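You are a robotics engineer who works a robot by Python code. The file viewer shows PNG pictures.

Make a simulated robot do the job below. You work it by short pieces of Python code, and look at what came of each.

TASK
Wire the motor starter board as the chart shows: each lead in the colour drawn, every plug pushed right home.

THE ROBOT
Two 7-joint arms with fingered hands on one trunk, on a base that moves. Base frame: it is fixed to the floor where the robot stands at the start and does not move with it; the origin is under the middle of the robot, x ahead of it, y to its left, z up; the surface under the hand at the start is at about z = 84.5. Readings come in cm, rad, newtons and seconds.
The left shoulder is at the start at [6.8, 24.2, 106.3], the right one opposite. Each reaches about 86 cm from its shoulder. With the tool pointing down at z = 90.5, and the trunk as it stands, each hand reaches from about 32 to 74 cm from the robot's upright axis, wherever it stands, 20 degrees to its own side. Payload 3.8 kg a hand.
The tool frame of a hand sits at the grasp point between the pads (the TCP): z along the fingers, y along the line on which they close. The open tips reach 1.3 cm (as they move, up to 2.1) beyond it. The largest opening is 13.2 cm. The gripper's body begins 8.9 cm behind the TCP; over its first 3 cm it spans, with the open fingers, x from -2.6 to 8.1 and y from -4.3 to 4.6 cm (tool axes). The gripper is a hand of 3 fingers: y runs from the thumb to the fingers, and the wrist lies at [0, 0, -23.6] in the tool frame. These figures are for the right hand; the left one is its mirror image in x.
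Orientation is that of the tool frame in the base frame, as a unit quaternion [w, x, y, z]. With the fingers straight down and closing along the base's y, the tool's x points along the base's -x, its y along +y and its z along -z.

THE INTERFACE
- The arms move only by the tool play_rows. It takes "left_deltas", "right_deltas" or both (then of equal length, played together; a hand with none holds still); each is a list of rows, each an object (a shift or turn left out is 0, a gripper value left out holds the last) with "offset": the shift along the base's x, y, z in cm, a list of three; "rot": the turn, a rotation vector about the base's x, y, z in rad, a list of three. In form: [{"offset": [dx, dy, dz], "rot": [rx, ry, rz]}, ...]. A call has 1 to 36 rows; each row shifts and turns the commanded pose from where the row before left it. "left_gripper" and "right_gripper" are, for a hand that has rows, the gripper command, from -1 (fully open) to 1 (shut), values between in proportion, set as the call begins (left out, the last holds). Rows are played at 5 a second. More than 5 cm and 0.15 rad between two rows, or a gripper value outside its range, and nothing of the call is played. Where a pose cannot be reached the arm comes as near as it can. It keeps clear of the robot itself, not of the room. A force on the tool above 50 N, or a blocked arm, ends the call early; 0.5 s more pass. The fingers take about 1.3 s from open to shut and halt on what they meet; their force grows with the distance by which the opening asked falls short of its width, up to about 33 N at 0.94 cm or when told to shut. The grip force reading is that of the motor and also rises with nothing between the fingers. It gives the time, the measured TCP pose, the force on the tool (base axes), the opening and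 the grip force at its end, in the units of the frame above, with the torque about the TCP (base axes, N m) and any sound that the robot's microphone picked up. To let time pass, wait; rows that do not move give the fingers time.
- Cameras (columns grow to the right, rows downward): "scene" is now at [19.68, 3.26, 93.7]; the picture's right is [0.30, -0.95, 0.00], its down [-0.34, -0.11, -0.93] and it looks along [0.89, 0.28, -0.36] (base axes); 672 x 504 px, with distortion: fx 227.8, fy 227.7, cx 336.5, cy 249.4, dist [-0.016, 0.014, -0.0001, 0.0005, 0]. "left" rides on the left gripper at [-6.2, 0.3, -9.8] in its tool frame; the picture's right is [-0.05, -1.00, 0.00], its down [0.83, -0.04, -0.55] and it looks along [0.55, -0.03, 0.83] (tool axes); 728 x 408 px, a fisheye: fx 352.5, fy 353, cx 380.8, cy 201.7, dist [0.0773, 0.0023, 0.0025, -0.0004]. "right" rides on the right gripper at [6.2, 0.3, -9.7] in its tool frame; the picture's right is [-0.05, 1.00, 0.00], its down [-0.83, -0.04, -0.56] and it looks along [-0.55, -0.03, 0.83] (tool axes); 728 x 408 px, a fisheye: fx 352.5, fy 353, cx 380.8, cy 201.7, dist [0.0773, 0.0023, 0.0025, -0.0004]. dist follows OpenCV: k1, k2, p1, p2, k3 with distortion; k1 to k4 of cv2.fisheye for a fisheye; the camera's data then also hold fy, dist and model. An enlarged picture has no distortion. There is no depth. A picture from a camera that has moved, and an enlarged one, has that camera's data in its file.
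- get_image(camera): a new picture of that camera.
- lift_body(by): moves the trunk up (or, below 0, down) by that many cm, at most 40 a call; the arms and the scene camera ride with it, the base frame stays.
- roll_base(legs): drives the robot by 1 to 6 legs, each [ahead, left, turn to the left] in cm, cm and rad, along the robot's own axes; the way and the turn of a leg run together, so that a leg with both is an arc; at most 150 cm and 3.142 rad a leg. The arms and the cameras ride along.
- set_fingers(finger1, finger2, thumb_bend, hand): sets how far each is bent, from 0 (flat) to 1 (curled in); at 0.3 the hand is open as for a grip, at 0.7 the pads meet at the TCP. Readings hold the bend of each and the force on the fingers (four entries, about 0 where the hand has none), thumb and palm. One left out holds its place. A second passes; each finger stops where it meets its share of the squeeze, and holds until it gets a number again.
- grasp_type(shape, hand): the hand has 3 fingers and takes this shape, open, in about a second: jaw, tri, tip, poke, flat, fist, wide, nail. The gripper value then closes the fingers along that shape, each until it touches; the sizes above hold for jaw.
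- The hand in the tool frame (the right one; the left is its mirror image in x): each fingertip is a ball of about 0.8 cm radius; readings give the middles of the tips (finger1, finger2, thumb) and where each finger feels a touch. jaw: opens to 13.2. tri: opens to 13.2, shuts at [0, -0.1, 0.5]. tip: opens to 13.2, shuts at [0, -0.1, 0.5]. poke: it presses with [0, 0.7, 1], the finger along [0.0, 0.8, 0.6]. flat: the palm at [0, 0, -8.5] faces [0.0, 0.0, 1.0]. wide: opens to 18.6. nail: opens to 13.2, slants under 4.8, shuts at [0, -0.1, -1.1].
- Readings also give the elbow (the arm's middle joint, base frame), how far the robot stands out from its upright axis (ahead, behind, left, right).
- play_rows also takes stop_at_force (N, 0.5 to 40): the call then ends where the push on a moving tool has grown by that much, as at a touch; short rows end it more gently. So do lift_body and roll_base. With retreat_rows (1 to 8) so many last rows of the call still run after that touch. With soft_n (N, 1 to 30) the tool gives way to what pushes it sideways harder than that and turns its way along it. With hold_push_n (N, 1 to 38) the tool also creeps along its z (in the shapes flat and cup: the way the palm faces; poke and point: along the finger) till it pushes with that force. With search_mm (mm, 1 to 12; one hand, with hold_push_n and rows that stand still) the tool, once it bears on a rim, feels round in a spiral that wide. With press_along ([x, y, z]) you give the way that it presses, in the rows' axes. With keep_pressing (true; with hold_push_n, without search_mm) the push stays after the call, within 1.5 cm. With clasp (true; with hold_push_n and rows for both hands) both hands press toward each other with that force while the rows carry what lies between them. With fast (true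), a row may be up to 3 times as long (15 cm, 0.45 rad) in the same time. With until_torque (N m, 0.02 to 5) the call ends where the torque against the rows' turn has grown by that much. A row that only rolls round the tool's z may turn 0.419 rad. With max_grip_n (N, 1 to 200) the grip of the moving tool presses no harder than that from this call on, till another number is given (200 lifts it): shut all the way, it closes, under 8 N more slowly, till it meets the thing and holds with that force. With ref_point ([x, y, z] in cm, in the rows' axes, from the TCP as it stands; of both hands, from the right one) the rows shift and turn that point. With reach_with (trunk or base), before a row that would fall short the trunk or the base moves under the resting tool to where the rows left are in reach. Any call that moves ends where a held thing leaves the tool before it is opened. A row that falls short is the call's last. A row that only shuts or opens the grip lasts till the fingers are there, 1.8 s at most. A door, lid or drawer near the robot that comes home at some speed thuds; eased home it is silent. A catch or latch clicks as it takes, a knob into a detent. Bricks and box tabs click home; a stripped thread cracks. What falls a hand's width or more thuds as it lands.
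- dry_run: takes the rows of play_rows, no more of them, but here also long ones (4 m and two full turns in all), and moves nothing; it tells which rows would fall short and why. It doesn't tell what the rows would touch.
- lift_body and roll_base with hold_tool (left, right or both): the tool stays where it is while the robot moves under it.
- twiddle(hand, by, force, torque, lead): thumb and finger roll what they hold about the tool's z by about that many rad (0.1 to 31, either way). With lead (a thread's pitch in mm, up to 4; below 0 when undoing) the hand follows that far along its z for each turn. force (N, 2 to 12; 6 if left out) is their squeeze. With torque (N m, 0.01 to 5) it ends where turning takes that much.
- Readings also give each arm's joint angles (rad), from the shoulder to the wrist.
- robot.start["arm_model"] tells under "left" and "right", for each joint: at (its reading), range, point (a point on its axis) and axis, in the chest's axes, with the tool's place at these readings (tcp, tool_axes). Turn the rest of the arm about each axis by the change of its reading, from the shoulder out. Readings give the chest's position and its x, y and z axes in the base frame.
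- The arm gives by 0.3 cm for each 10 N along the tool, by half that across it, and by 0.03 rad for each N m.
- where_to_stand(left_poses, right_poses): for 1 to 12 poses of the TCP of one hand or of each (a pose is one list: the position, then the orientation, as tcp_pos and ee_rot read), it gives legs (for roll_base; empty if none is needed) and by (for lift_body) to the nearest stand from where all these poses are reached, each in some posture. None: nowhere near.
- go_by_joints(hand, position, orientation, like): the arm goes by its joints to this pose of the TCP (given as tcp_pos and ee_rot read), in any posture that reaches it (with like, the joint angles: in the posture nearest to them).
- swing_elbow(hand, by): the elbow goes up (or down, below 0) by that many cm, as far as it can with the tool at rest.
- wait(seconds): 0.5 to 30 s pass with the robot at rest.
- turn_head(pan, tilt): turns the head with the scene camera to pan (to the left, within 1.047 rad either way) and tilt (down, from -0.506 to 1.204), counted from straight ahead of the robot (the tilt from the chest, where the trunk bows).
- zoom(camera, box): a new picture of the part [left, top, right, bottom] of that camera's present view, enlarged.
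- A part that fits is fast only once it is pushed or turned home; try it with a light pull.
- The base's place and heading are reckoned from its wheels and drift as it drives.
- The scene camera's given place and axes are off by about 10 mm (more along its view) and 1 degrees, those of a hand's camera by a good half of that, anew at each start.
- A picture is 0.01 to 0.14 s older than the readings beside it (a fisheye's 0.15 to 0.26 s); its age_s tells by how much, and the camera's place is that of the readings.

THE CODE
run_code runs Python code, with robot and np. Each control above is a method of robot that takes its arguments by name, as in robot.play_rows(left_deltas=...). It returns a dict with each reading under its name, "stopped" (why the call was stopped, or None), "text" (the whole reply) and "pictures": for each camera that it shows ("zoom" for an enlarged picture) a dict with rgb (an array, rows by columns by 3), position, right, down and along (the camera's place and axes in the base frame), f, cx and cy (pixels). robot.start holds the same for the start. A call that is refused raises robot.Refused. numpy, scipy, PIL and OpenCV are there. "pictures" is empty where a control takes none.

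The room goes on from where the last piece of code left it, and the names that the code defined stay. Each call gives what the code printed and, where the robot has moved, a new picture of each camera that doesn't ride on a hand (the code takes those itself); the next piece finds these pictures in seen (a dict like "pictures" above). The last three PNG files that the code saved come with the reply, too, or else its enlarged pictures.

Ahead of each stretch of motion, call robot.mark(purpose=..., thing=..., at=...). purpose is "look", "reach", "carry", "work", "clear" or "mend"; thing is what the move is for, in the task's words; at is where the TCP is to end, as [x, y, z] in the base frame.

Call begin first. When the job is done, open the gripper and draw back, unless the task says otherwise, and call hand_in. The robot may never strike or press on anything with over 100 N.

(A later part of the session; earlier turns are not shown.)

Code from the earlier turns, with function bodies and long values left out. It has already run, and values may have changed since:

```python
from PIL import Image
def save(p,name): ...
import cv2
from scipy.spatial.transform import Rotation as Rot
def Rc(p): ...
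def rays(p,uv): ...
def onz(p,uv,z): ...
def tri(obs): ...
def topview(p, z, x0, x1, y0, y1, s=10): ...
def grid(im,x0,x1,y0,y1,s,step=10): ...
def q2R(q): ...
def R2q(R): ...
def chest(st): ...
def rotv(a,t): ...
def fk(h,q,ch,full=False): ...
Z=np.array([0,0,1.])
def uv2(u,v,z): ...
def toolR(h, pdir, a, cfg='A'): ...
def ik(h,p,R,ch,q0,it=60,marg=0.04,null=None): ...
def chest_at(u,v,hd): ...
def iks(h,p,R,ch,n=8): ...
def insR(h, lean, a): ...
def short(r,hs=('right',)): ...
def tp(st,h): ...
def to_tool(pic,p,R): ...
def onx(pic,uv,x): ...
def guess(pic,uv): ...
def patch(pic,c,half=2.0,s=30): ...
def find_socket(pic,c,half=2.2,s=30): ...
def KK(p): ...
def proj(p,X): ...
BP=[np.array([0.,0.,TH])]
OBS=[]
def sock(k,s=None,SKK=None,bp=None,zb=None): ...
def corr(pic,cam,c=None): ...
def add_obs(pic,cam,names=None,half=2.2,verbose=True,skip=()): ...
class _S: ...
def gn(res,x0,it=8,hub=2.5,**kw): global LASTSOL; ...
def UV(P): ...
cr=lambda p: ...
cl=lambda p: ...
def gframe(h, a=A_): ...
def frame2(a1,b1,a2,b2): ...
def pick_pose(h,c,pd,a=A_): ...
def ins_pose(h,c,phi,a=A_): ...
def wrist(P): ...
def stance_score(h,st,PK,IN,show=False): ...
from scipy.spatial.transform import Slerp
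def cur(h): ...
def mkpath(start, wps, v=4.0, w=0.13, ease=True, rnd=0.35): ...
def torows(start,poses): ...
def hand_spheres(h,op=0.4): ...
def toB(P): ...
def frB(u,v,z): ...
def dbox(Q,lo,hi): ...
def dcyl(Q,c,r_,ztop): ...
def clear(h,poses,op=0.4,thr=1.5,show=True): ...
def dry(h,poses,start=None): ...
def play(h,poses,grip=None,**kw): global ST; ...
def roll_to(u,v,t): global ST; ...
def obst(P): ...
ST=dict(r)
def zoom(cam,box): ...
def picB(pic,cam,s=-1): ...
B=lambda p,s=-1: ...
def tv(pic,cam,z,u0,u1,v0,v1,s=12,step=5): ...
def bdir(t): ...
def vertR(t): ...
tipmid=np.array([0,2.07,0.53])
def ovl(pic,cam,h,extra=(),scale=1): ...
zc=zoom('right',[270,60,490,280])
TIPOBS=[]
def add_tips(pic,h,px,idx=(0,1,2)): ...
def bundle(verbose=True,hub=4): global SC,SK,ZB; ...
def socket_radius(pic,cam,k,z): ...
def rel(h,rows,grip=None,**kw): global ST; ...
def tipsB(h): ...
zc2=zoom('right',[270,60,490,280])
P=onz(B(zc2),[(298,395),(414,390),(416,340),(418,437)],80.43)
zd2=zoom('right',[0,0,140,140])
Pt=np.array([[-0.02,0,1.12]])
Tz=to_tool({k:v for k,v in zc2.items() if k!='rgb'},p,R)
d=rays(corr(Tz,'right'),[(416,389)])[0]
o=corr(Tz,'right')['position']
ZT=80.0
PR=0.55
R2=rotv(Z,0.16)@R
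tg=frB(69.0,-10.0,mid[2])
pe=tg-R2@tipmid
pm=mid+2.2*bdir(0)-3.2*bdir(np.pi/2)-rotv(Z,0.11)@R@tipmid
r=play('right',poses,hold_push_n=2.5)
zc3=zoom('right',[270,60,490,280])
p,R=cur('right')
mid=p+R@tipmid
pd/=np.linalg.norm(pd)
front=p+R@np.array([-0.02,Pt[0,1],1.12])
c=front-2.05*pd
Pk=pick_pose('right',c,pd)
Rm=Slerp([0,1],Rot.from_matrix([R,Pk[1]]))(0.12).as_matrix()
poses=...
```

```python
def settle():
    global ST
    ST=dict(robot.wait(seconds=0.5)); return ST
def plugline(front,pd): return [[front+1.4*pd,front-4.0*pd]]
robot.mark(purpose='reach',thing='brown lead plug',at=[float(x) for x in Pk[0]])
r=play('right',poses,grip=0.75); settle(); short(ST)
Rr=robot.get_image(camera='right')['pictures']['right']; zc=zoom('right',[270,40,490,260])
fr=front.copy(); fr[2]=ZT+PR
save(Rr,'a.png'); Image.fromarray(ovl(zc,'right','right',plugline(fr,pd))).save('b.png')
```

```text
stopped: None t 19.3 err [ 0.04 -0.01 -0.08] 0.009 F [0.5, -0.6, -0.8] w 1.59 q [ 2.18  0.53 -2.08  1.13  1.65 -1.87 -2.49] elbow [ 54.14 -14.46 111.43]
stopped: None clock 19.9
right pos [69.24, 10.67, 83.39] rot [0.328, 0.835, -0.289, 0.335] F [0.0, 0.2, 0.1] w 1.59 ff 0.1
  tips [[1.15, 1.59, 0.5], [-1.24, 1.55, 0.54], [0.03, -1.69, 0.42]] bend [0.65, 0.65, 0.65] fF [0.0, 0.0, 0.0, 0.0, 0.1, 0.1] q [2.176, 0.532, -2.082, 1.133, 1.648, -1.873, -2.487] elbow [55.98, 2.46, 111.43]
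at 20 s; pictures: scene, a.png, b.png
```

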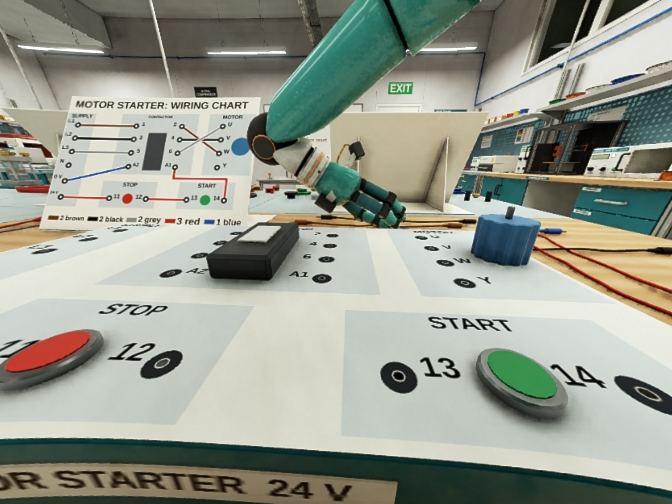

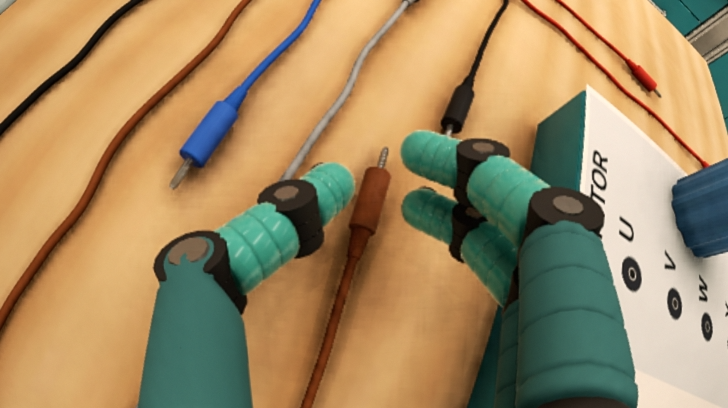

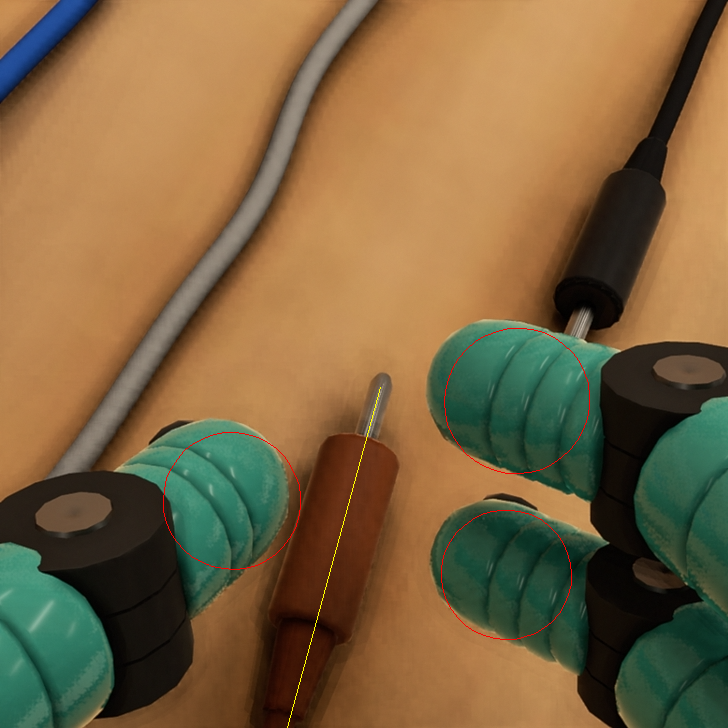

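```python
zd=zoom('right',[600,230,728,358]); add_obs(zd,'right'); bundle()
PL=dict(pin=1.4,body=2.8,tail=1.2,r=0.55,rp=0.17,rt0=0.36,rt1=0.25)
def circ(c,ax,r_,n=48):
    e1=np.cross(ax,[0.31,0.57,0.76]);e1/=np.linalg.norm(e1);e2=np.cross(ax,e1); s=np.linspace(0,2*np.pi,n)[:,None]
    return c+r_*(np.cos(s)*e1+np.sin(s)*e2)
def plug_hulls(pc,f,ax):
    out=[]
    for pts in ([circ(f,ax,PL['r']),circ(f-PL['body']*ax,ax,PL['r'])],[circ(f,ax,PL['rp']),circ(f+(PL['pin']-.2)*ax,ax,PL['rp']),circ(f+PL['pin']*ax,ax,.05)],[circ(f-PL['body']*ax,ax,PL['rt0']),circ(f-(PL['body']+PL['tail'])*ax,ax,PL['rt1'])]):
        out.append(cv2.convexHull(proj(pc,np.vstack(pts)).astype(np.float32))[:,0])
    return out
def draw_plug(im,pc,f,ax,col=(0,255,0)):
    for H in plug_hulls(pc,f,ax): cv2.polylines(im,[np.int32(H*16)],True,col,1,cv2.LINE_AA,4)
    return im
pc=corr(zc,'right')
P=onz(pc,[(382,373),(311,627),(287,720)],ZT+PR); print(toB(P),np.linalg.norm(np.diff(P,axis=0),axis=1))
ax=P[0]-P[1]; ax/=np.linalg.norm(ax); f=P[1]+2.8*ax; print(toB(f),toB(fr),np.arctan2(ax[1],ax[0])-np.arctan2(pd[1],pd[0]))
Image.fromarray(draw_plug(ovl(zc,'right','right'),pc,f,ax)).save('a.png')
```

```text
right {'W': [-0.14, 0.1], 'V': [-0.06, 0.13], 'U': [0.02, 0.17]}
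SC 1.0004 ZB 84.289 +- 0.1 BP [0.751, -0.263, 0.296] {'left': [0.613, -0.544, -0.978, 0.006, -0.001, 0.006], 'right': [0.04, 0.092, -0.19, 0.002, -0.002, -0.011], 'scene': [0.3, -0.431, 1.566, 0.0, -0.009, -0.011]}
rms [0.5, 0.3, 0.2, 0.2, 0.6, 0.7, 0.3, 0.1, 0.2, 0.6, 0.4, 0.4, 0.4, 0.4, 0.6]
[[ 69.01 -13.11  80.55]
 [ 68.39  -9.04  80.55]
 [ 68.17  -7.77  80.55]] [4.11 1.29]
[[ 68.81 -11.81  80.55]] [[ 68.8  -11.55  80.55]] -0.006250901019274391
at 20 s; pictures: a.png
```

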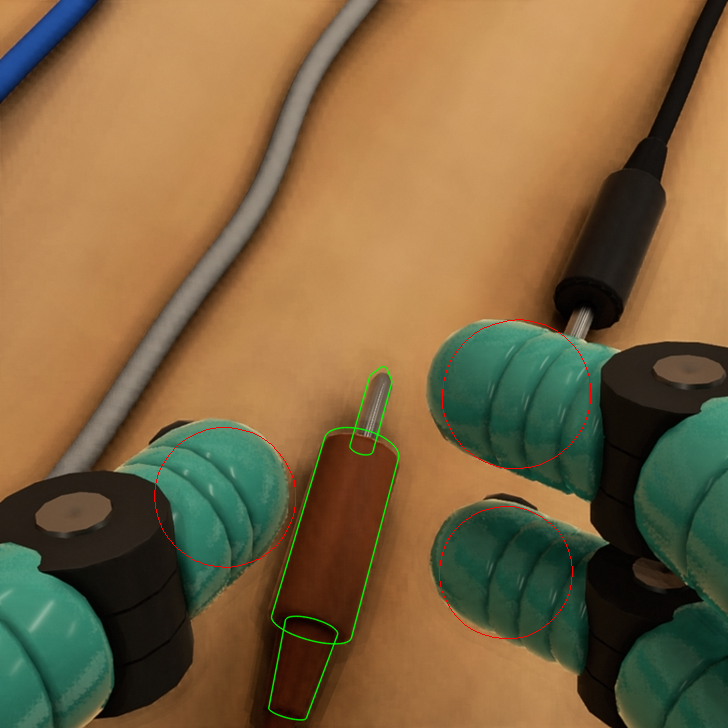

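```python
PL.update(body=2.72,pin=1.39); f=P[1]+2.72*ax
c=f-2.05*ax; c[2]=ZT+0.8
Pk=pick_pose('right',c,ax); p,R=cur('right'); print(Pk[0]-p)
poses=[(Pk[0]+1.3*Z,Pk[1]),(Pk[0]+0.8*Z,Pk[1])]+[(Pk[0]+z*Z,Pk[1]) for z in (0.4,0.15,-0.1,-0.3,-0.5)]
r=play('right',poses,stop_at_force=2.0); print(tipsB('right'),r.get('right_touch'),r['right_finger forces'])
zc=zoom('right',[270,60,490,280]); Image.fromarray(draw_plug(ovl(zc,'right','right'),corr(zc,'right'),f,ax)).save('a.png')
```

```text
[ 0.04 -0.15 -1.92]
stopped: stopped in row 5 (right hand): the force on the tool changed by as much as was asked; the commanded pose now lies on the row's line, as far along as the tool got t 21.5 err [-0.02  0.03  0.92] 0.002 F [-0.7, 0.4, 0.9] w 1.47 q [ 2.14  0.52 -2.08  1.1   1.64 -1.86 -2.49] elbow [ 54.09 -13.99 110.04]
[[ 67.98 -11.14  83.04]
 [ 66.8  -10.13  81.22]
 [ 70.19  -9.35  81.07]] [None, None, [-0.46, -1.91, 1.46]] [0.0, 0.0, 0.0, 0.0, 1.1, 0.1]
at 21 s; pictures: scene, a.png
```

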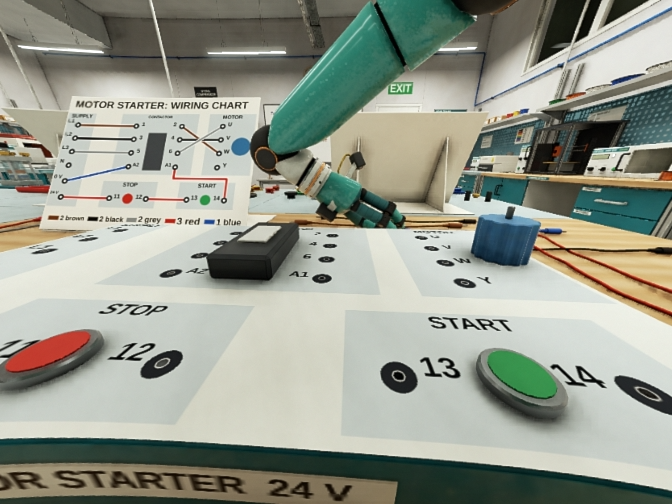

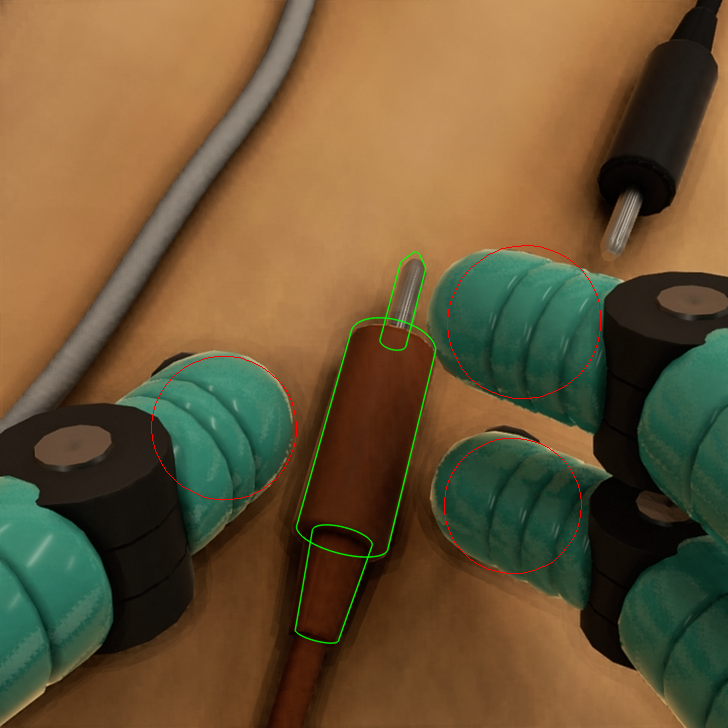

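```python
p,R=cur('right'); th=p+R@np.array(ST['right_fingertips'][2]); f2=p+R@np.array(ST['right_fingertips'][1])
sg=np.sign(np.cross(ax,f2-th)[2]); Rr_=rotv(ax,-sg*0.05); pn=th+Rr_@(p-th)-0.13*Z
robot.mark(purpose='reach',thing='brown lead plug',at=[float(x) for x in pn])
r=play('right',[(pn,Rr_@R),(pn,Rr_@R)],grip=0.84); print(tipsB('right'),r.get('right_touch'),r['right_finger forces'])
r=rel('right',[np.zeros(3)],grip=1.0,max_grip_n=14); print(tipsB('right'),r.get('right_touch'),r['right_fingertips'],r['right_bend'])
settle(); short(ST); print(ST.get('right_touch'))
zc=zoom('right',[270,60,490,280]); Image.fromarray(draw_plug(ovl(zc,'right','right'),corr(zc,'right'),f,ax)).save('a.png')
```

```text
stopped: None t 22.4 err [-0.02  0.12  0.1 ] 0.007 F [-0.1, -0.1, 1.1] w 0.88 q [ 2.14  0.52 -2.08  1.13  1.62 -1.85 -2.44] elbow [ 54.17 -14.11 110.43]
[[ 68.28 -10.93  82.79]
 [ 67.06  -9.97  80.92]
 [ 69.98  -9.31  81.12]] [None, None, [-0.54, -1.66, 1.5]] [0.0, 0.1, 0.1, 0.0, 1.8, 0.0]
stopped: None t 23.3 posB [68.64 -9.51 81.8 ] F [-0.4, 0.0, 2.0] w 0.14 ff 13.9 fF [0.0, 7.5, 0.1, 0.0, 5.9, 0.0]
[[ 68.94 -10.37  82.67]
 [ 67.21  -9.92  80.9 ]
 [ 69.4   -9.49  81.39]] [None, [-1.21, 0.62, 0.78], [-0.48, -0.39, 0.51]] [[1.18, 0.35, 0.27], [-1.19, 1.1, 0.63], [0.04, -0.8, 0.33]] [0.72, 0.68, 0.7]
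stopped: None clock 23.8
right pos [69.18, 10.66, 81.8] rot [0.32, 0.83, -0.3, 0.345] F [0.9, 0.6, 1.6] w 0.2 ff 14.3
  tips [[1.19, 0.16, 0.18], [-1.19, 1.1, 0.63], [-0.08, -0.68, 0.31]] bend [0.73, 0.68, 0.7] fF [0.0, 10.0, 0.1, 0.0, 9.9, 0.0] q [2.145, 0.522, -2.082, 1.131, 1.625, -1.854, -2.436] elbow [55.76, 2.3, 110.23]
[None, [-1.12, 0.64, 0.81], [-0.27, -0.3, 0.42]]
at 24 s; pictures: scene, a.png
```

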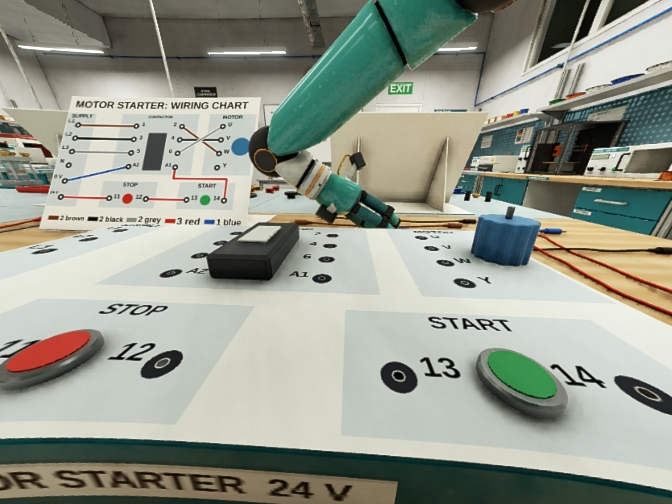

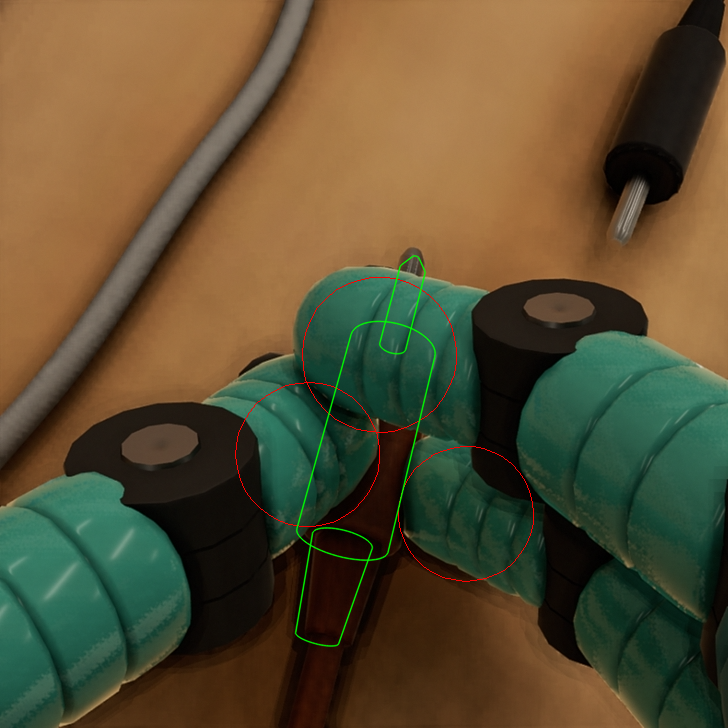

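```python
robot.mark(purpose='carry',thing='brown lead',at=[float(x) for x in sock('2')+3*Z])
r=rel('right',[0.6*Z,1.0*Z,1.5*Z,1.5*Z,1.0*Z]); settle(); short(ST); print(ST.get('right_touch'))
def zoom_at(cam,X,half):
    pic=robot.get_image(camera=cam)['pictures'][cam]; u,v=proj(corr(pic,cam),X)[0]; H,W=pic['rgb'].shape[:2]; hy=half*(0.75 if cam=='scene' else 1)
    u=np.clip(u,half,W-half); v=np.clip(v,hy,H-hy)
    return zoom(cam,[u-half,v-hy,u+half,v+hy])
p,R=cur('right')
zc=zoom('right',[270,60,490,280]); save(zc,'a.png'); zs=zoom_at('scene',p,50); save(zs,'b.png')
```

```text
stopped: None t 25.2 posB [68.66 -9.46 87.09] F [0.1, 0.3, 0.6] w 0.13 ff 6.6 fF [0.1, 4.2, 0.0, 0.1, 4.4, 0.0]
stopped: None clock 25.7
right pos [69.2, 10.71, 87.05] rot [0.318, 0.829, -0.302, 0.348] F [0.0, 0.0, -0.5] w 0.13 ff 6.8
  tips [[1.19, 0.32, 0.28], [-1.17, 0.97, 0.48], [-0.04, -0.92, 0.39]] bend [0.72, 0.69, 0.7] fF [0.0, 4.1, 0.0, 0.0, 4.4, 0.0] q [2.234, 0.581, -2.047, 1.201, 1.635, -1.925, -2.45] elbow [56.15, 1.63, 113.5]
[None, [-1.16, 0.48, 0.67], [-0.51, -0.48, 0.62]]
at 26 s; pictures: scene, a.png, b.png
```

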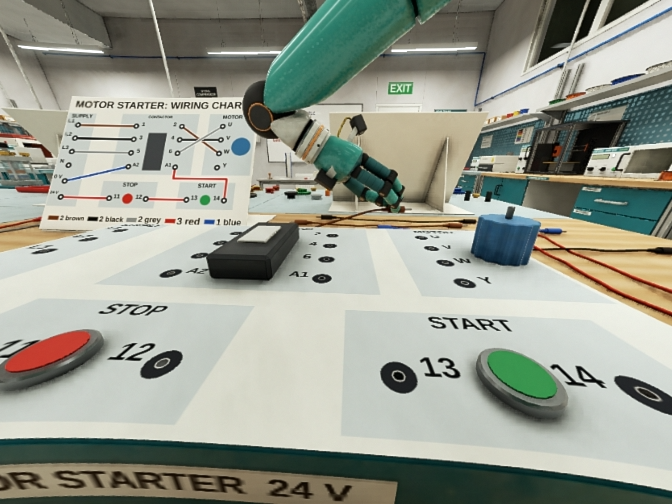

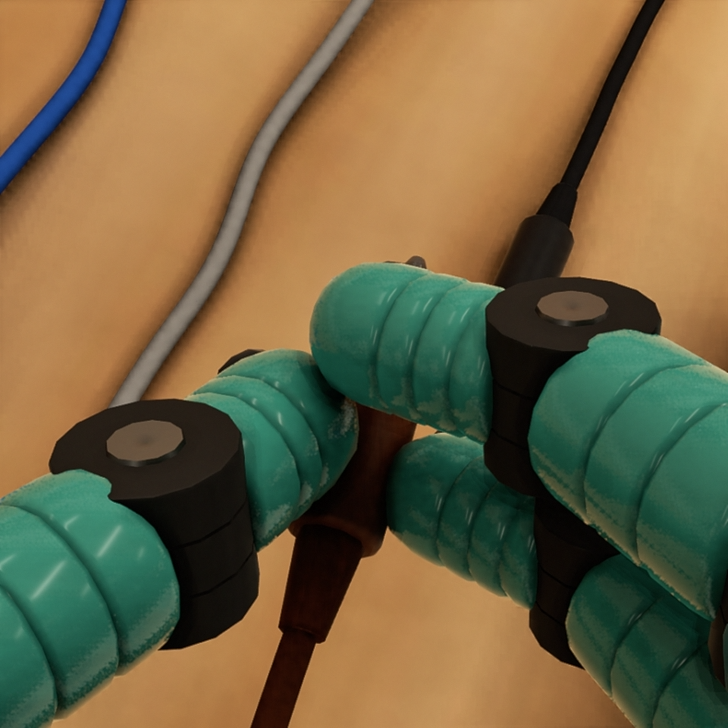

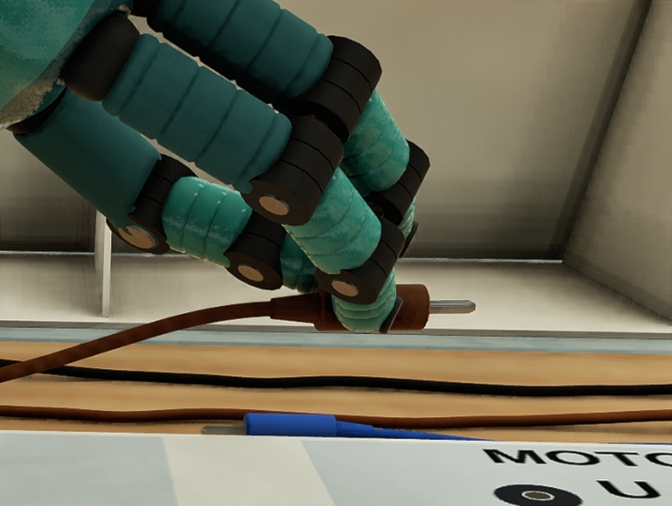

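```python
Ss=robot.get_image(camera='scene')['pictures']['scene']; add_obs(Ss,'scene'); zs2=zoom('scene',[300,220,480,355]); add_obs(zs2,'scene'); bundle()
p,R=cur('right'); pc=corr(zc,'right'); ps=corr(zs,'scene')
a1,e1=tri([(pc,(417,256)),(ps,(476,306))]); a2,e2=tri([(pc,(302,637)),(ps,(270,310))])
print(e1,e2,'len',np.linalg.norm(a1-a2)); T=lambda X:R.T@(X-p)
print('tip',T(a1),'tailend',T(a2),'axis',T(a1)-T(a2),(T(a1)-T(a2))/np.linalg.norm(a1-a2),gframe('right')[0])
ax=(a1-a2)/np.linalg.norm(a1-a2); f=a1-PL['pin']*ax; print('front',T(f),'pinch from front',(T(f)-np.array([-.83,0,.645]))@R.T@ax)
Image.fromarray(draw_plug(ovl(zc,'right','right'),pc,f,ax)).save('a.png'); Image.fromarray(draw_plug(ovl(zs,'scene','right'),ps,f,ax)).save('b.png')
```

```text
scene {'Y': [-0.0, 0.0], 'W': [-0.03, -0.01], 'V': [-0.0, -0.0], 'U': [-0.05, -0.03], 'A1': [0.0, -0.02], '6': [-0.0, -0.01], '4': [-0.03, -0.02], '2': [-0.0, -0.01], 'A2': [0.0, -0.01], 'L3': [0.01, 0.03], 'L2': [0.07, 0.05], '12': [0.01, -0.01], '13': [0.01, -0.01]}
scene {'Y': [-0.0, 0.0], 'W': [0.0, -0.0], 'V': [0.01, -0.0], 'U': [0.01, -0.0], 'A1': [0.01, -0.01], '6': [0.01, 0.0], '4': [0.02, 0.0], '2': [0.02, 0.01]}
SC 1.0004 ZB 84.289 +- 0.1 BP [0.753, -0.268, 0.296] {'left': [0.612, -0.541, -0.977, 0.006, -0.001, 0.006], 'right': [0.039, 0.091, -0.191, 0.002, -0.002, -0.011], 'scene': [0.298, -0.432, 1.562, 0.0, -0.009, -0.011]}
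rms [0.3, 0.2, 0.2, 0.6, 0.7, 0.3, 0.1, 0.2, 0.6, 0.4, 0.4, 0.4, 0.4, 0.6, 0.6, 0.2]
[0.06, 0.06] [0.03, 0.03] len 5.454505314933978
tip [0.73 0.64 3.8 ] tailend [-1.97 -0.87 -0.69] axis [2.7  1.51 4.49] [0.49 0.28 0.82] [0.5  0.24 0.83]
front [0.04 0.26 2.66] pinch from front 2.1600383822682874
at 26 s; pictures: a.png, b.png
```

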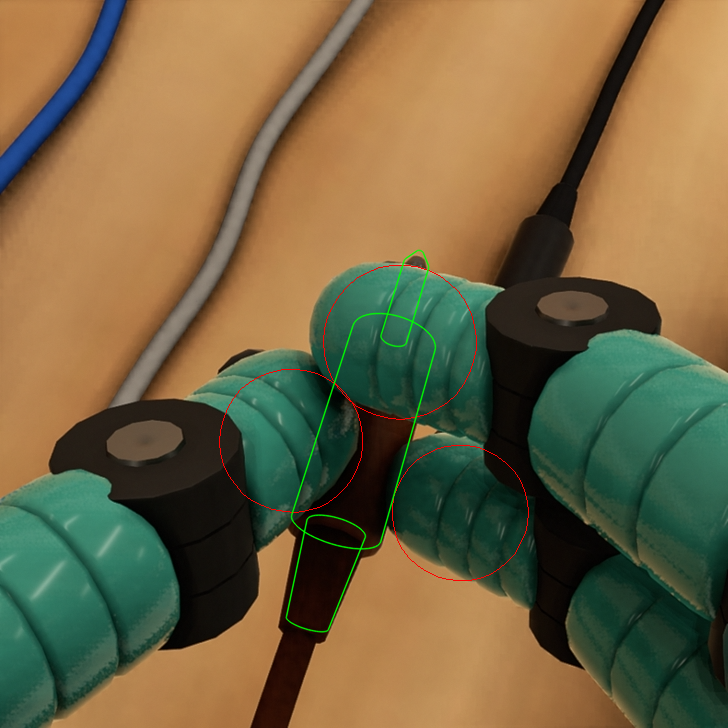

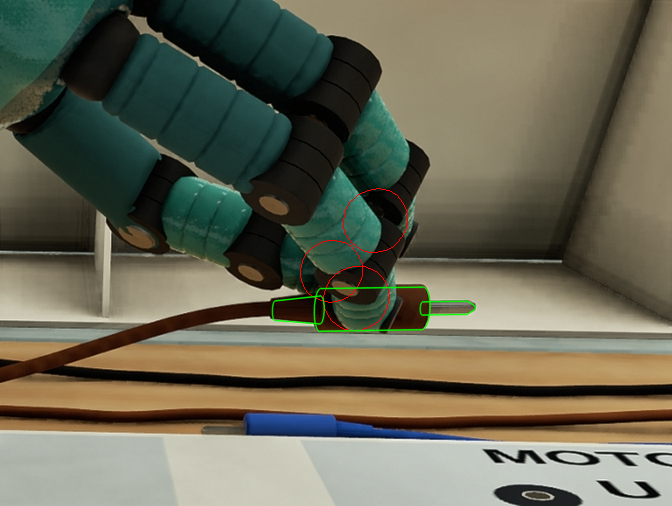

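```python
PL.update(body=2.78,pin=1.38)
HOLD={'right':dict(tip=T(a1)-0.05*(R.T@ax),ax=R.T@ax)}
def hold_pose(h,tip,phi,tilt=0.0):
    H=HOLD[h]; R=frame2(H['ax'],np.array([0,0,1.]),-Z,bdir(phi))
    if tilt: R=rotv(np.cross(Z,bdir(phi)),tilt)@R
    return tip-R@H['tip'],R
def tipW(h): p,R=cur(h); return p+R@HOLD[h]['tip'],R@HOLD[h]['ax']
def slerp(R0,R1,t): return Slerp([0,1],Rot.from_matrix([R0,R1]))(t).as_matrix()
Pi=hold_pose('right',sock('2')+1.5*Z,np.pi/2*0.9)
p,R=cur('right')
poses=mkpath((p,R),[(frB(77,-31,90),slerp(R,Pi[1],0.3)),(frB(62,-7,93.5),slerp(R,Pi[1],0.9)),Pi],v=3.2,rnd=0.2)
clear('right',poses+[hold_pose('right',sock('2')-1.38*Z,np.pi/2*.9)],op=-0.4,thr=3); print(len(poses),dry('right',poses))
print(np.array([toB(q[0]+q[1]@HOLD['right']['tip'])[0] for q in poses]))
```

```text
clear {'board': (0.27, 'f1', 21)}
21 every row is in reach
right fingertips at the last pose, as now bent (base frame): [[56.2, 14.0, 88.7], [54.2, 15.3, 89.6], [56.4, 15.5, 89.6]]
[[ 69.62 -14.59  85.79]
 [ 70.69 -17.32  85.96]
 [ 71.76 -20.04  86.13]
 [ 72.84 -22.74  86.31]
 [ 73.91 -25.43  86.5 ]
 [ 74.98 -28.11  86.7 ]
 [ 75.96 -30.59  86.9 ]
 [ 76.18 -31.51  87.08]
 [ 75.52 -30.61  87.25]
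 [ 74.03 -28.03  87.41]
 [ 72.4  -25.12  87.6 ]
 [ 70.77 -22.18  87.82]
 [ 69.14 -19.23  88.08]
 [ 67.52 -16.27  88.38]
 [ 65.89 -13.31  88.73]
 [ 64.27 -10.34  89.11]
 [ 62.66  -7.39  89.51]
 [ 60.94  -4.87  88.86]
 [ 59.15  -2.65  87.46]
 [ 57.72  -0.89  86.34]
 [ 57.    -0.    85.79]]
at 26 s; pictures: scene
```

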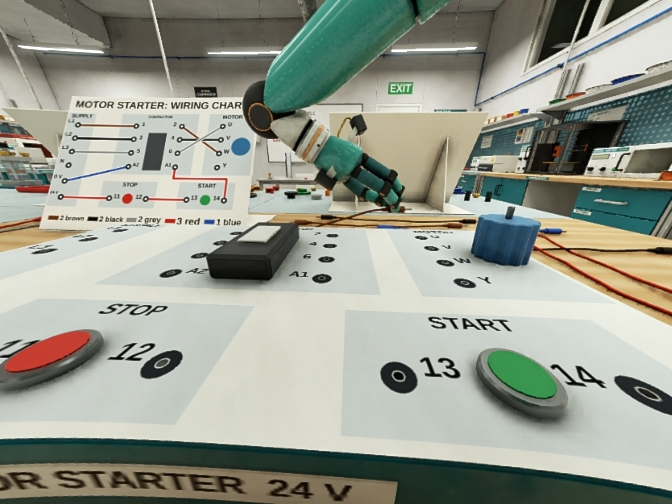

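```python
poses=mkpath((p,R),[(frB(78,-33,90),slerp(R,Pi[1],0.3)),(frB(61,-6,93),slerp(R,Pi[1],0.92)),Pi],v=3.2,rnd=0.2)
print(dry('right',poses)[:80])
robot.mark(purpose='carry',thing='brown lead',at=[float(x) for x in Pi[0]])
r=play('right',poses); settle(); short(ST); print(ST.get('right_touch'))
def look_ins(h,k,half=90,sh=36):
    global zc,zs
    t,ax=tipW(h); f=t-PL['pin']*ax
    zc=zoom_at(h,t,half); zs=zoom_at('scene',t+0.5*Z,sh)
    ring=[circ(sock(k),Z,0.24),circ(sock(k),Z,0.8)]
    for pic,cam,nm in ((zc,h,'a.png'),(zs,'scene','b.png')):
        pc=corr(pic,cam); im=draw_plug(pic['rgb'].copy(),pc,f,ax)
        for L in ring: cv2.polylines(im,[np.int32(proj(pc,L)*16)],True,(255,0,255),1,cv2.LINE_AA,4)
        Image.fromarray(im).save(nm); print(cam,'tip px',proj(pc,t)[0],'tail px',proj(pc,f-(PL['body']+PL['tail'])*ax)[0],'socket px',proj(pc,sock(k))[0])
look_ins('right','2')
```

```text
every row is in reach
right fingertips at the last pose, as now bent (base frame
stopped: None t 30.5 err [ 0.05 -0.27  0.57] 0.008 F [-0.9, 0.1, -0.1] w 0.05 q [ 2.28  1.52 -1.85  2.22  1.72 -0.64 -2.05] elbow [ 48.38 -43.64 118.39]
stopped: None clock 31.0
right pos [55.75, 14.75, 90.0] rot [-0.248, 0.856, -0.421, -0.168] F [-0.4, 0.6, -0.6] w 0.05 ff 7.7
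  tips [[1.12, 0.25, 0.29], [-1.17, 0.97, 0.48], [-0.05, -0.79, 0.32]] bend [0.73, 0.69, 0.7] fF [0.0, 4.9, 0.1, 0.1, 5.5, 0.0] q [2.285, 1.522, -1.852, 2.22, 1.721, -0.642, -2.053] elbow [59.25, -27.1, 118.39]
[None, [-1.1, 0.41, 0.75], [-0.43, -0.44, 0.49]]
right tip px [360.26 385.03] tail px [221.26 847.93] socket px [398.48 254.06]
scene tip px [341.56 290.89] tail px [ 345.17 -115.98] socket px [321.86 435.85]
at 31 s; pictures: scene, a.png, b.png
```

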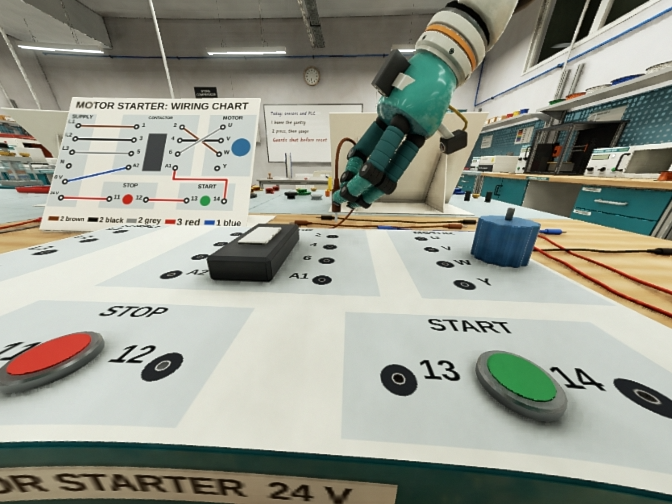

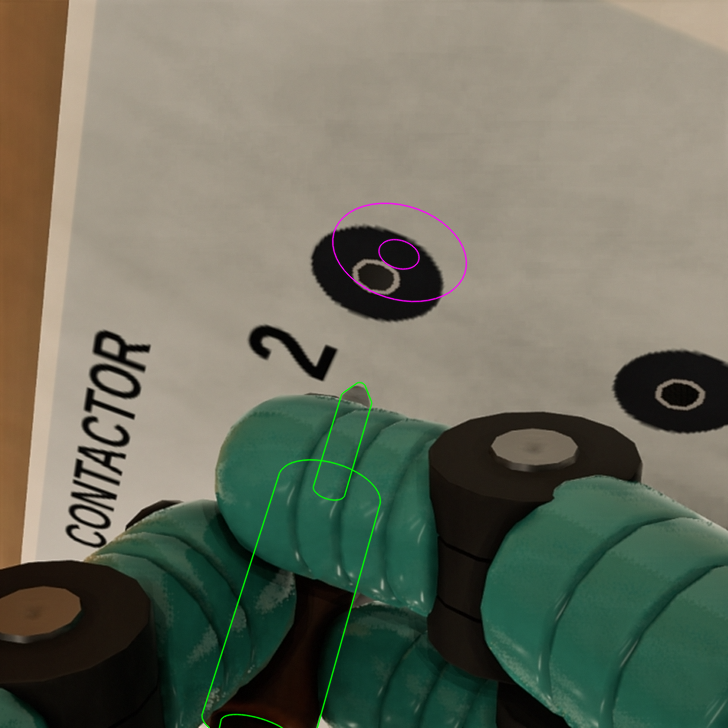

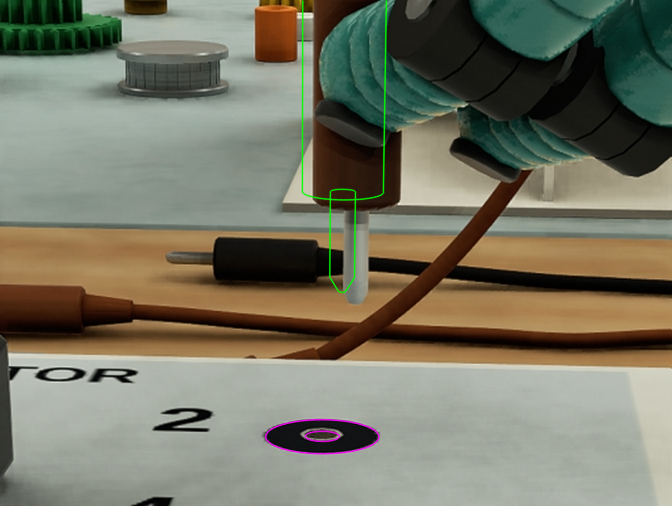

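```python
def hole_px(pic,cam,k):
    o=find_socket(corr(pic,cam),sock(k),1.8,60); return None if o is None else o[0]
def relmeas(h,k,th,ts,hh=None,hs=None):
    pc=corr(zc,h); ps=corr(zs,'scene')
    hh=hole_px(zc,h,k) if hh is None else hh; hs=hole_px(zs,'scene',k) if hs is None else hs
    T_,e1=tri([(pc,th),(ps,ts)]); H_,e2=tri([(pc,hh),(ps,hs)]); d=H_-T_
    print('hole px',hh,hs,'errs',e1,e2,'hole-tip (u,v,z)',rotv(Z,-BP[-1][2])@d,'hole vs model',H_-sock(k),'tip vs model',T_-tipW(h)[0]); return d
d=relmeas('right','2',(359,386),(355,304))
zz=zoom('right',[300,0,728,260]); add_obs(zz,'right'); add_obs(zc,'right'); bundle()
d=relmeas('right','2',(359,386),(355,304)); print(tipW('right')[1])
save(robot.get_image(camera='right')['pictures']['right'],'a.png')
```

```text
hole px [376.19 275.37] [321.14 435.43] errs [0.13, 0.13] [0.16, 0.16] hole-tip (u,v,z) [ 0.13  0.5  -1.93] hole vs model [0.08 0.15 0.1 ] tip vs model [ 0.02 -0.11 -0.07]
right {'A1': [-0.1, 0.48], '6': [-0.07, 0.49], '4': [-0.05, 0.5], '2': [-0.02, 0.51], 'L3': [-0.23, 0.72], 'N': [-0.24, 0.71], '0V': [-0.3, 0.7], '12': [-0.2, 0.49]}
right {'2': [-0.02, 0.51]}
SC 0.9982 ZB 84.528 +- 0.05 BP [0.821, -0.327, 0.3] {'left': [0.615, -0.333, -1.008, 0.006, 0.001, 0.003], 'right': [0.095, 0.154, -0.355, 0.002, -0.0, -0.013], 'scene': [0.265, -0.663, 1.559, 0.0, -0.012, -0.012]}
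rms [0.2, 0.6, 0.7, 0.3, 0.1, 0.2, 0.6, 0.5, 0.4, 0.5, 0.5, 0.5, 0.6, 0.2, 0.6, 0.6]
hole px [376.14 275.34] [321.  435.4] errs [0.0, 0.0] [0.02, 0.02] hole-tip (u,v,z) [ 0.14  0.49 -1.93] hole vs model [ 0.04  0.02 -0.  ] tip vs model [-0.05 -0.08  0.07]
[ 0.    0.01 -1.  ]
at 31 s; pictures: a.png
```

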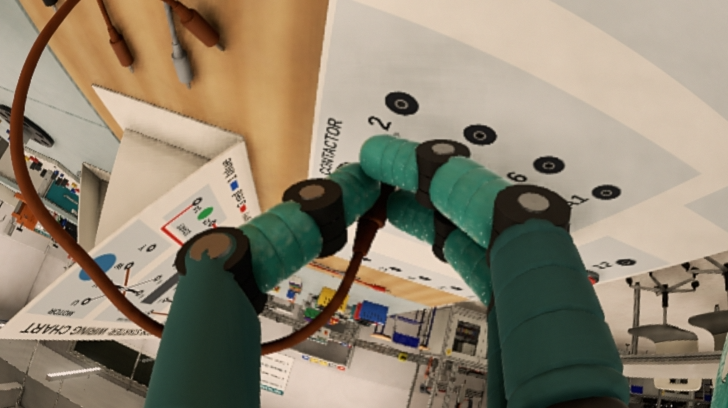

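```python
def rehold(h,th,ts):
    T_,e=tri([(corr(zc,h),th),(corr(zs,'scene'),ts)]); p,R=cur(h); HOLD[h]['tip']=R.T@(T_-p)
rehold('right',(359,386),(355,304))
dd=d+0.35*Z; dh=dd*[1,1,0]
r=rel('right',[0.7*dh+0.5*dd[2]*Z,0.3*dh+0.5*dd[2]*Z]); settle(); look_ins('right','2',70,30); print(toB(tipW('right')[0]))
```

```text
stopped: None t 31.8 posB [57.04 -1.32 88.1 ] F [0.0, 0.4, -0.4] w 0.05 ff 7.7 fF [0.0, 5.0, 0.0, 0.0, 5.7, 0.0]
right tip px [358.06 381.92] tail px [181.3  972.57] socket px [359.11 378.68]
scene tip px [339.33 296.11] tail px [ 340.49 -168.88] socket px [339.68 298.7 ]
[[56.98  0.01 84.56]]
at 32 s; pictures: scene, a.png, b.png
```

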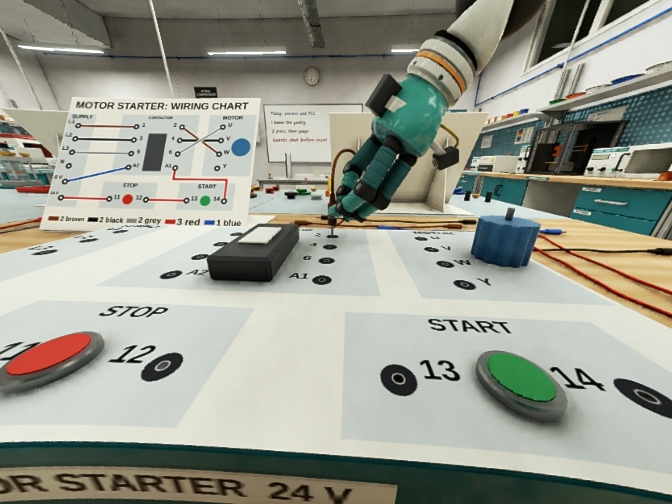

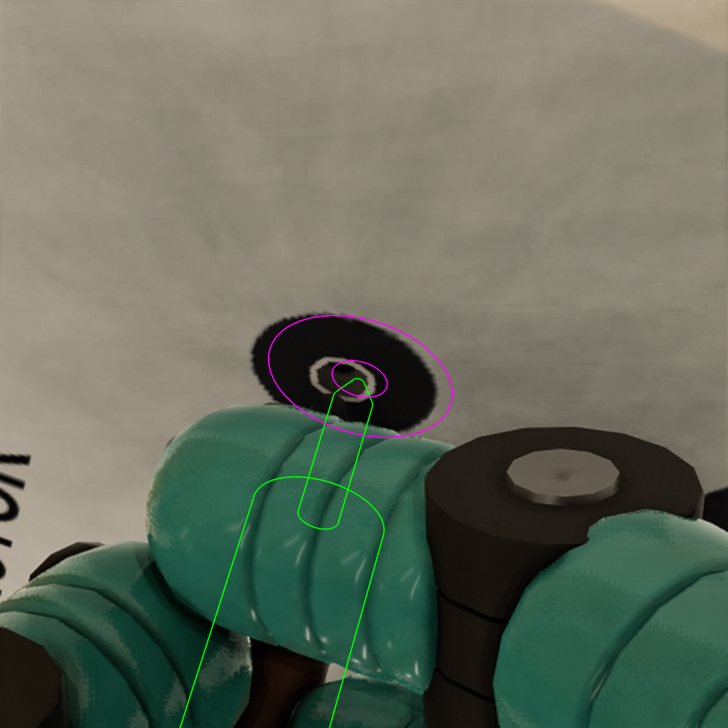

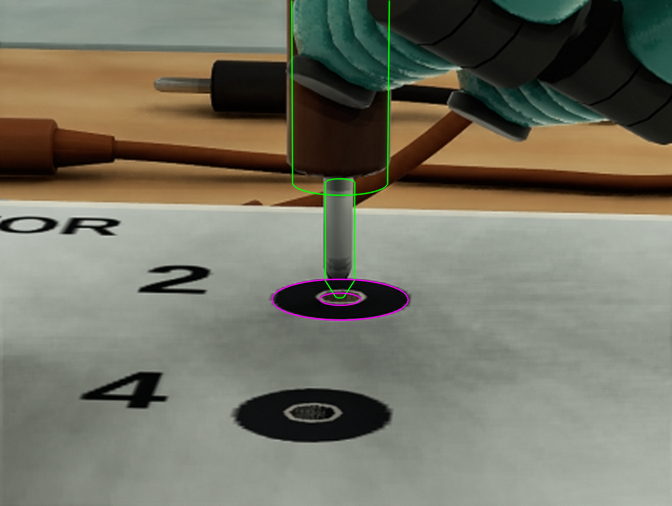

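```python
t,ax=tipW('right'); z_=zoom_at('right',t,32); im=(255*(z_['rgb']/255.)**0.6).astype(np.uint8); print(proj(corr(z_,'right'),t),z_['f']); Image.fromarray(im).save('a.png')
```

```text
[[362.93 370.67]] 2715.7
at 32 s; pictures: a.png
```

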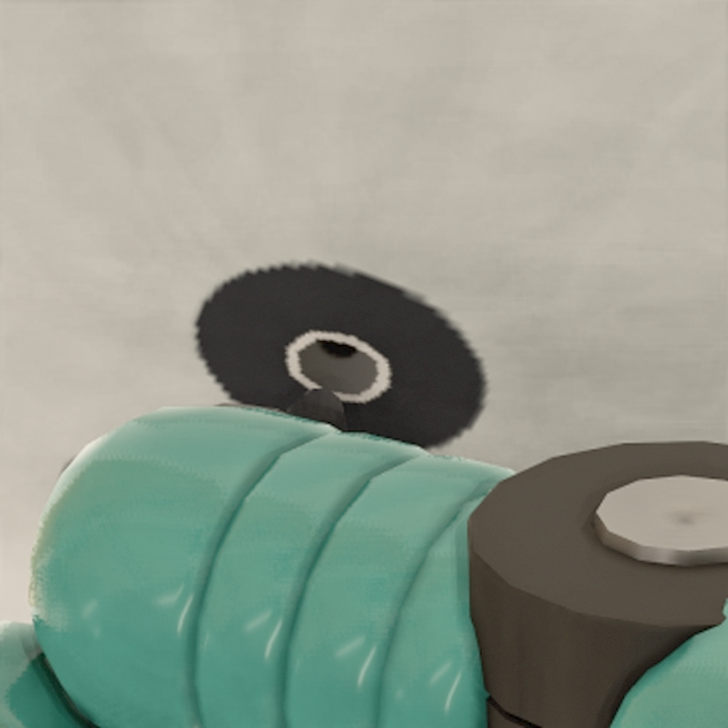

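```python
p,R=cur('right'); print('cam in tool',to_tool(z_,p,R)['position'],[np.round(t[1]['position'],2).tolist() for t in TIPOBS[:2]])
robot.mark(purpose='work',thing='brown lead plug in socket 2',at=[float(x) for x in p-1.6*Z])
r=rel('right',[-0.3*Z]*3+[-0.25*Z]*4,stop_at_force=6); print(r['text'].split('head pan')[1]); short(r); print(r.get('right_touch'),toB(tipW('right')[0]))
zs=zoom_at('scene',sock('2')+1.5*Z,36); save(zs,'b.png'); zc=zoom_at('right',sock('2')+1.5*Z,90); save(zc,'a.png')
```

```text
cam in tool [ 6.28  0.04 -9.79] [[6.22, 0.45, -9.68], [6.08, 0.44, -9.84]]
stopped: stopped in row 6 (right hand): the force on the tool changed by as much as was asked; the commanded pose now lies on the row's line, as far along as the tool got t 34.0 posB [56.97 -1.36 86.99] F [-0.7, -2.7, -1.7] w 0.0 ff 12.7 fF [0.1, 5.7, 0.0, 0.0, 8.1, 0.0]
, tilt: [-0.298, 0.36]
stopped in row 6 (right hand): the force on the tool changed by as much as was asked; the commanded pose now lies on the row's line, as far along as the tool got
stopped: stopped in row 6 (right hand): the force on the tool changed by as much as was asked; the commanded pose now lies on the row's line, as far along as the tool got clock 34.0
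right pos [55.65, 15.19, 86.99] rot [-0.246, 0.856, -0.422, -0.168] F [-0.7, -2.7, -1.7] w 0.0 ff 12.7
  tips [[1.12, 0.25, 0.29], [-1.26, 0.73, 0.39], [0.06, -0.41, 0.28]] bend [0.73, 0.71, 0.72] fF [0.1, 5.7, 0.0, 0.0, 8.1, 0.0] q [2.218, 1.48, -1.868, 2.208, 1.621, -0.583, -1.998] elbow [59.96, -25.9, 117.31]
[None, [-1.25, 0.16, 0.7], [-0.08, -0.37, 0.77]] [[56.92 -0.03 83.44]]
at 34 s; pictures: scene, b.png, a.png
```

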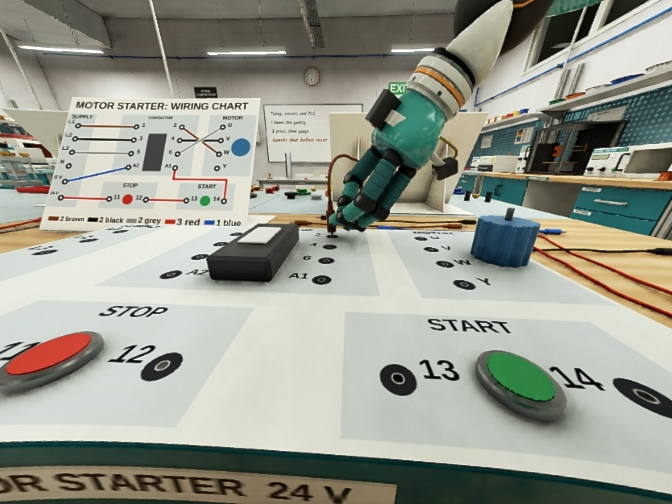

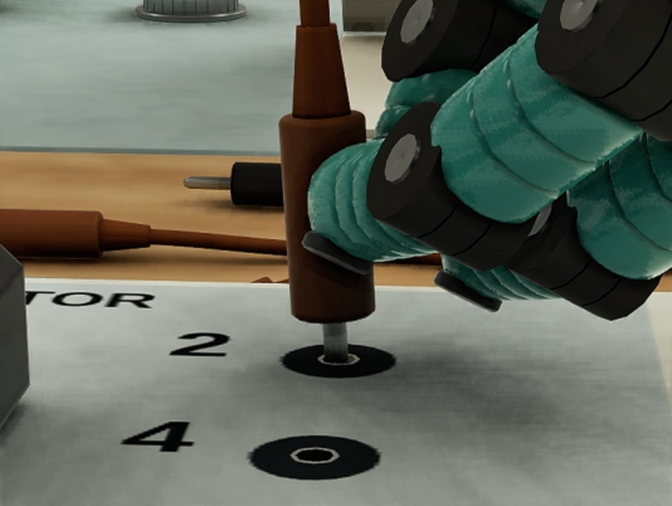

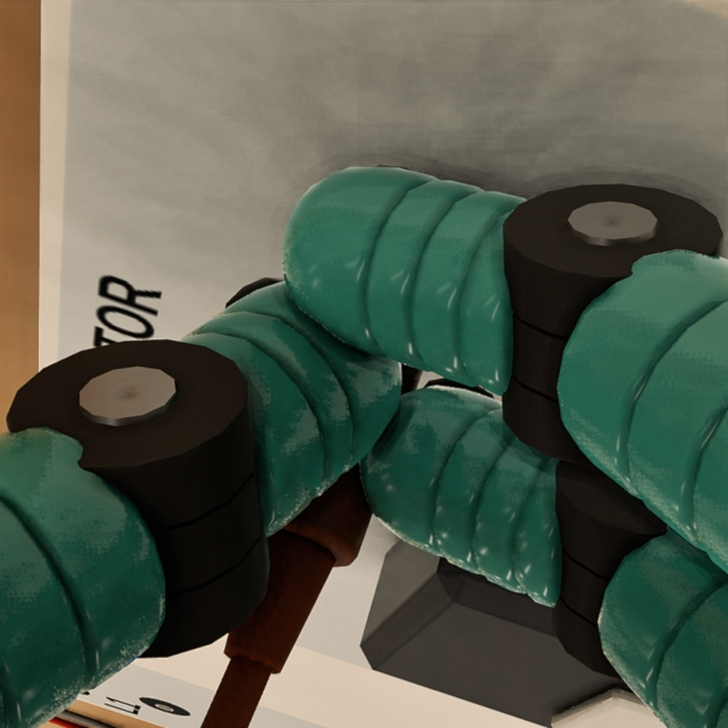

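```python
PSI=np.arctan2(1.18,2.1); PC={'right':np.array([-0.59,0,0.43]),'left':np.array([0.59,0,0.43])}
p,R=cur('right'); axt=np.array([0.495,0.277,0.823]); tipt=np.array([0.70,0.63,3.76])
s=(tipt-PC['right'])@axt; cW=p+R@(tipt-s*axt)   # point on the socket axis at pinch height
pp,nn,ww=gframe('right',np.radians(64)); wW=R@gframe('right')[2]
Rn=frame2(pp,ww,-Z,wW); pn=cW-Rn@(PC['right']+0.08*ww)
print(pn-p,Rot.from_matrix(Rn@R.T).as_rotvec())
robot.mark(purpose='work',thing='brown lead plug in socket 2',at=[float(x) for x in pn])
r=play('right',[(p,R),(p,R),((p+pn)/2,slerp(R,Rn,.5)),(pn,Rn)],grip=0.78); settle(); short(ST); print(ST.get('right_touch'))
zs=zoom_at('scene',sock('2')+1.5*Z,36); save(zs,'b.png'); zc=zoom_at('right',sock('2')+1.5*Z,90); Image.fromarray(ovl(zc,'right','right')).save('a.png')
```

```text
[-0.04  0.81  0.1 ] [-0.15 -0.02 -0.  ]
stopped: None t 36.0 err [0.1  0.14 0.17] 0.005 F [-0.2, -0.1, 0.5] w 1.38 q [ 2.28  1.37 -1.85  2.13  1.7  -0.76 -1.98] elbow [ 51.04 -39.37 118.27]
stopped: None clock 36.5
right pos [55.73, 16.12, 87.27] rot [-0.188, 0.874, -0.429, -0.128] F [-1.2, 0.5, 0.1] w 1.38 ff 0.0
  tips [[1.21, 1.49, 0.47], [-1.17, 1.57, 0.66], [0.02, -1.65, 0.39]] bend [0.66, 0.66, 0.66] fF [0.0, 0.0, 0.0, 0.0, 0.0, 0.0] q [2.276, 1.368, -1.85, 2.135, 1.698, -0.754, -1.976] elbow [60.51, -22.22, 118.27]
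None
at 37 s; pictures: scene, b.png, a.png
```

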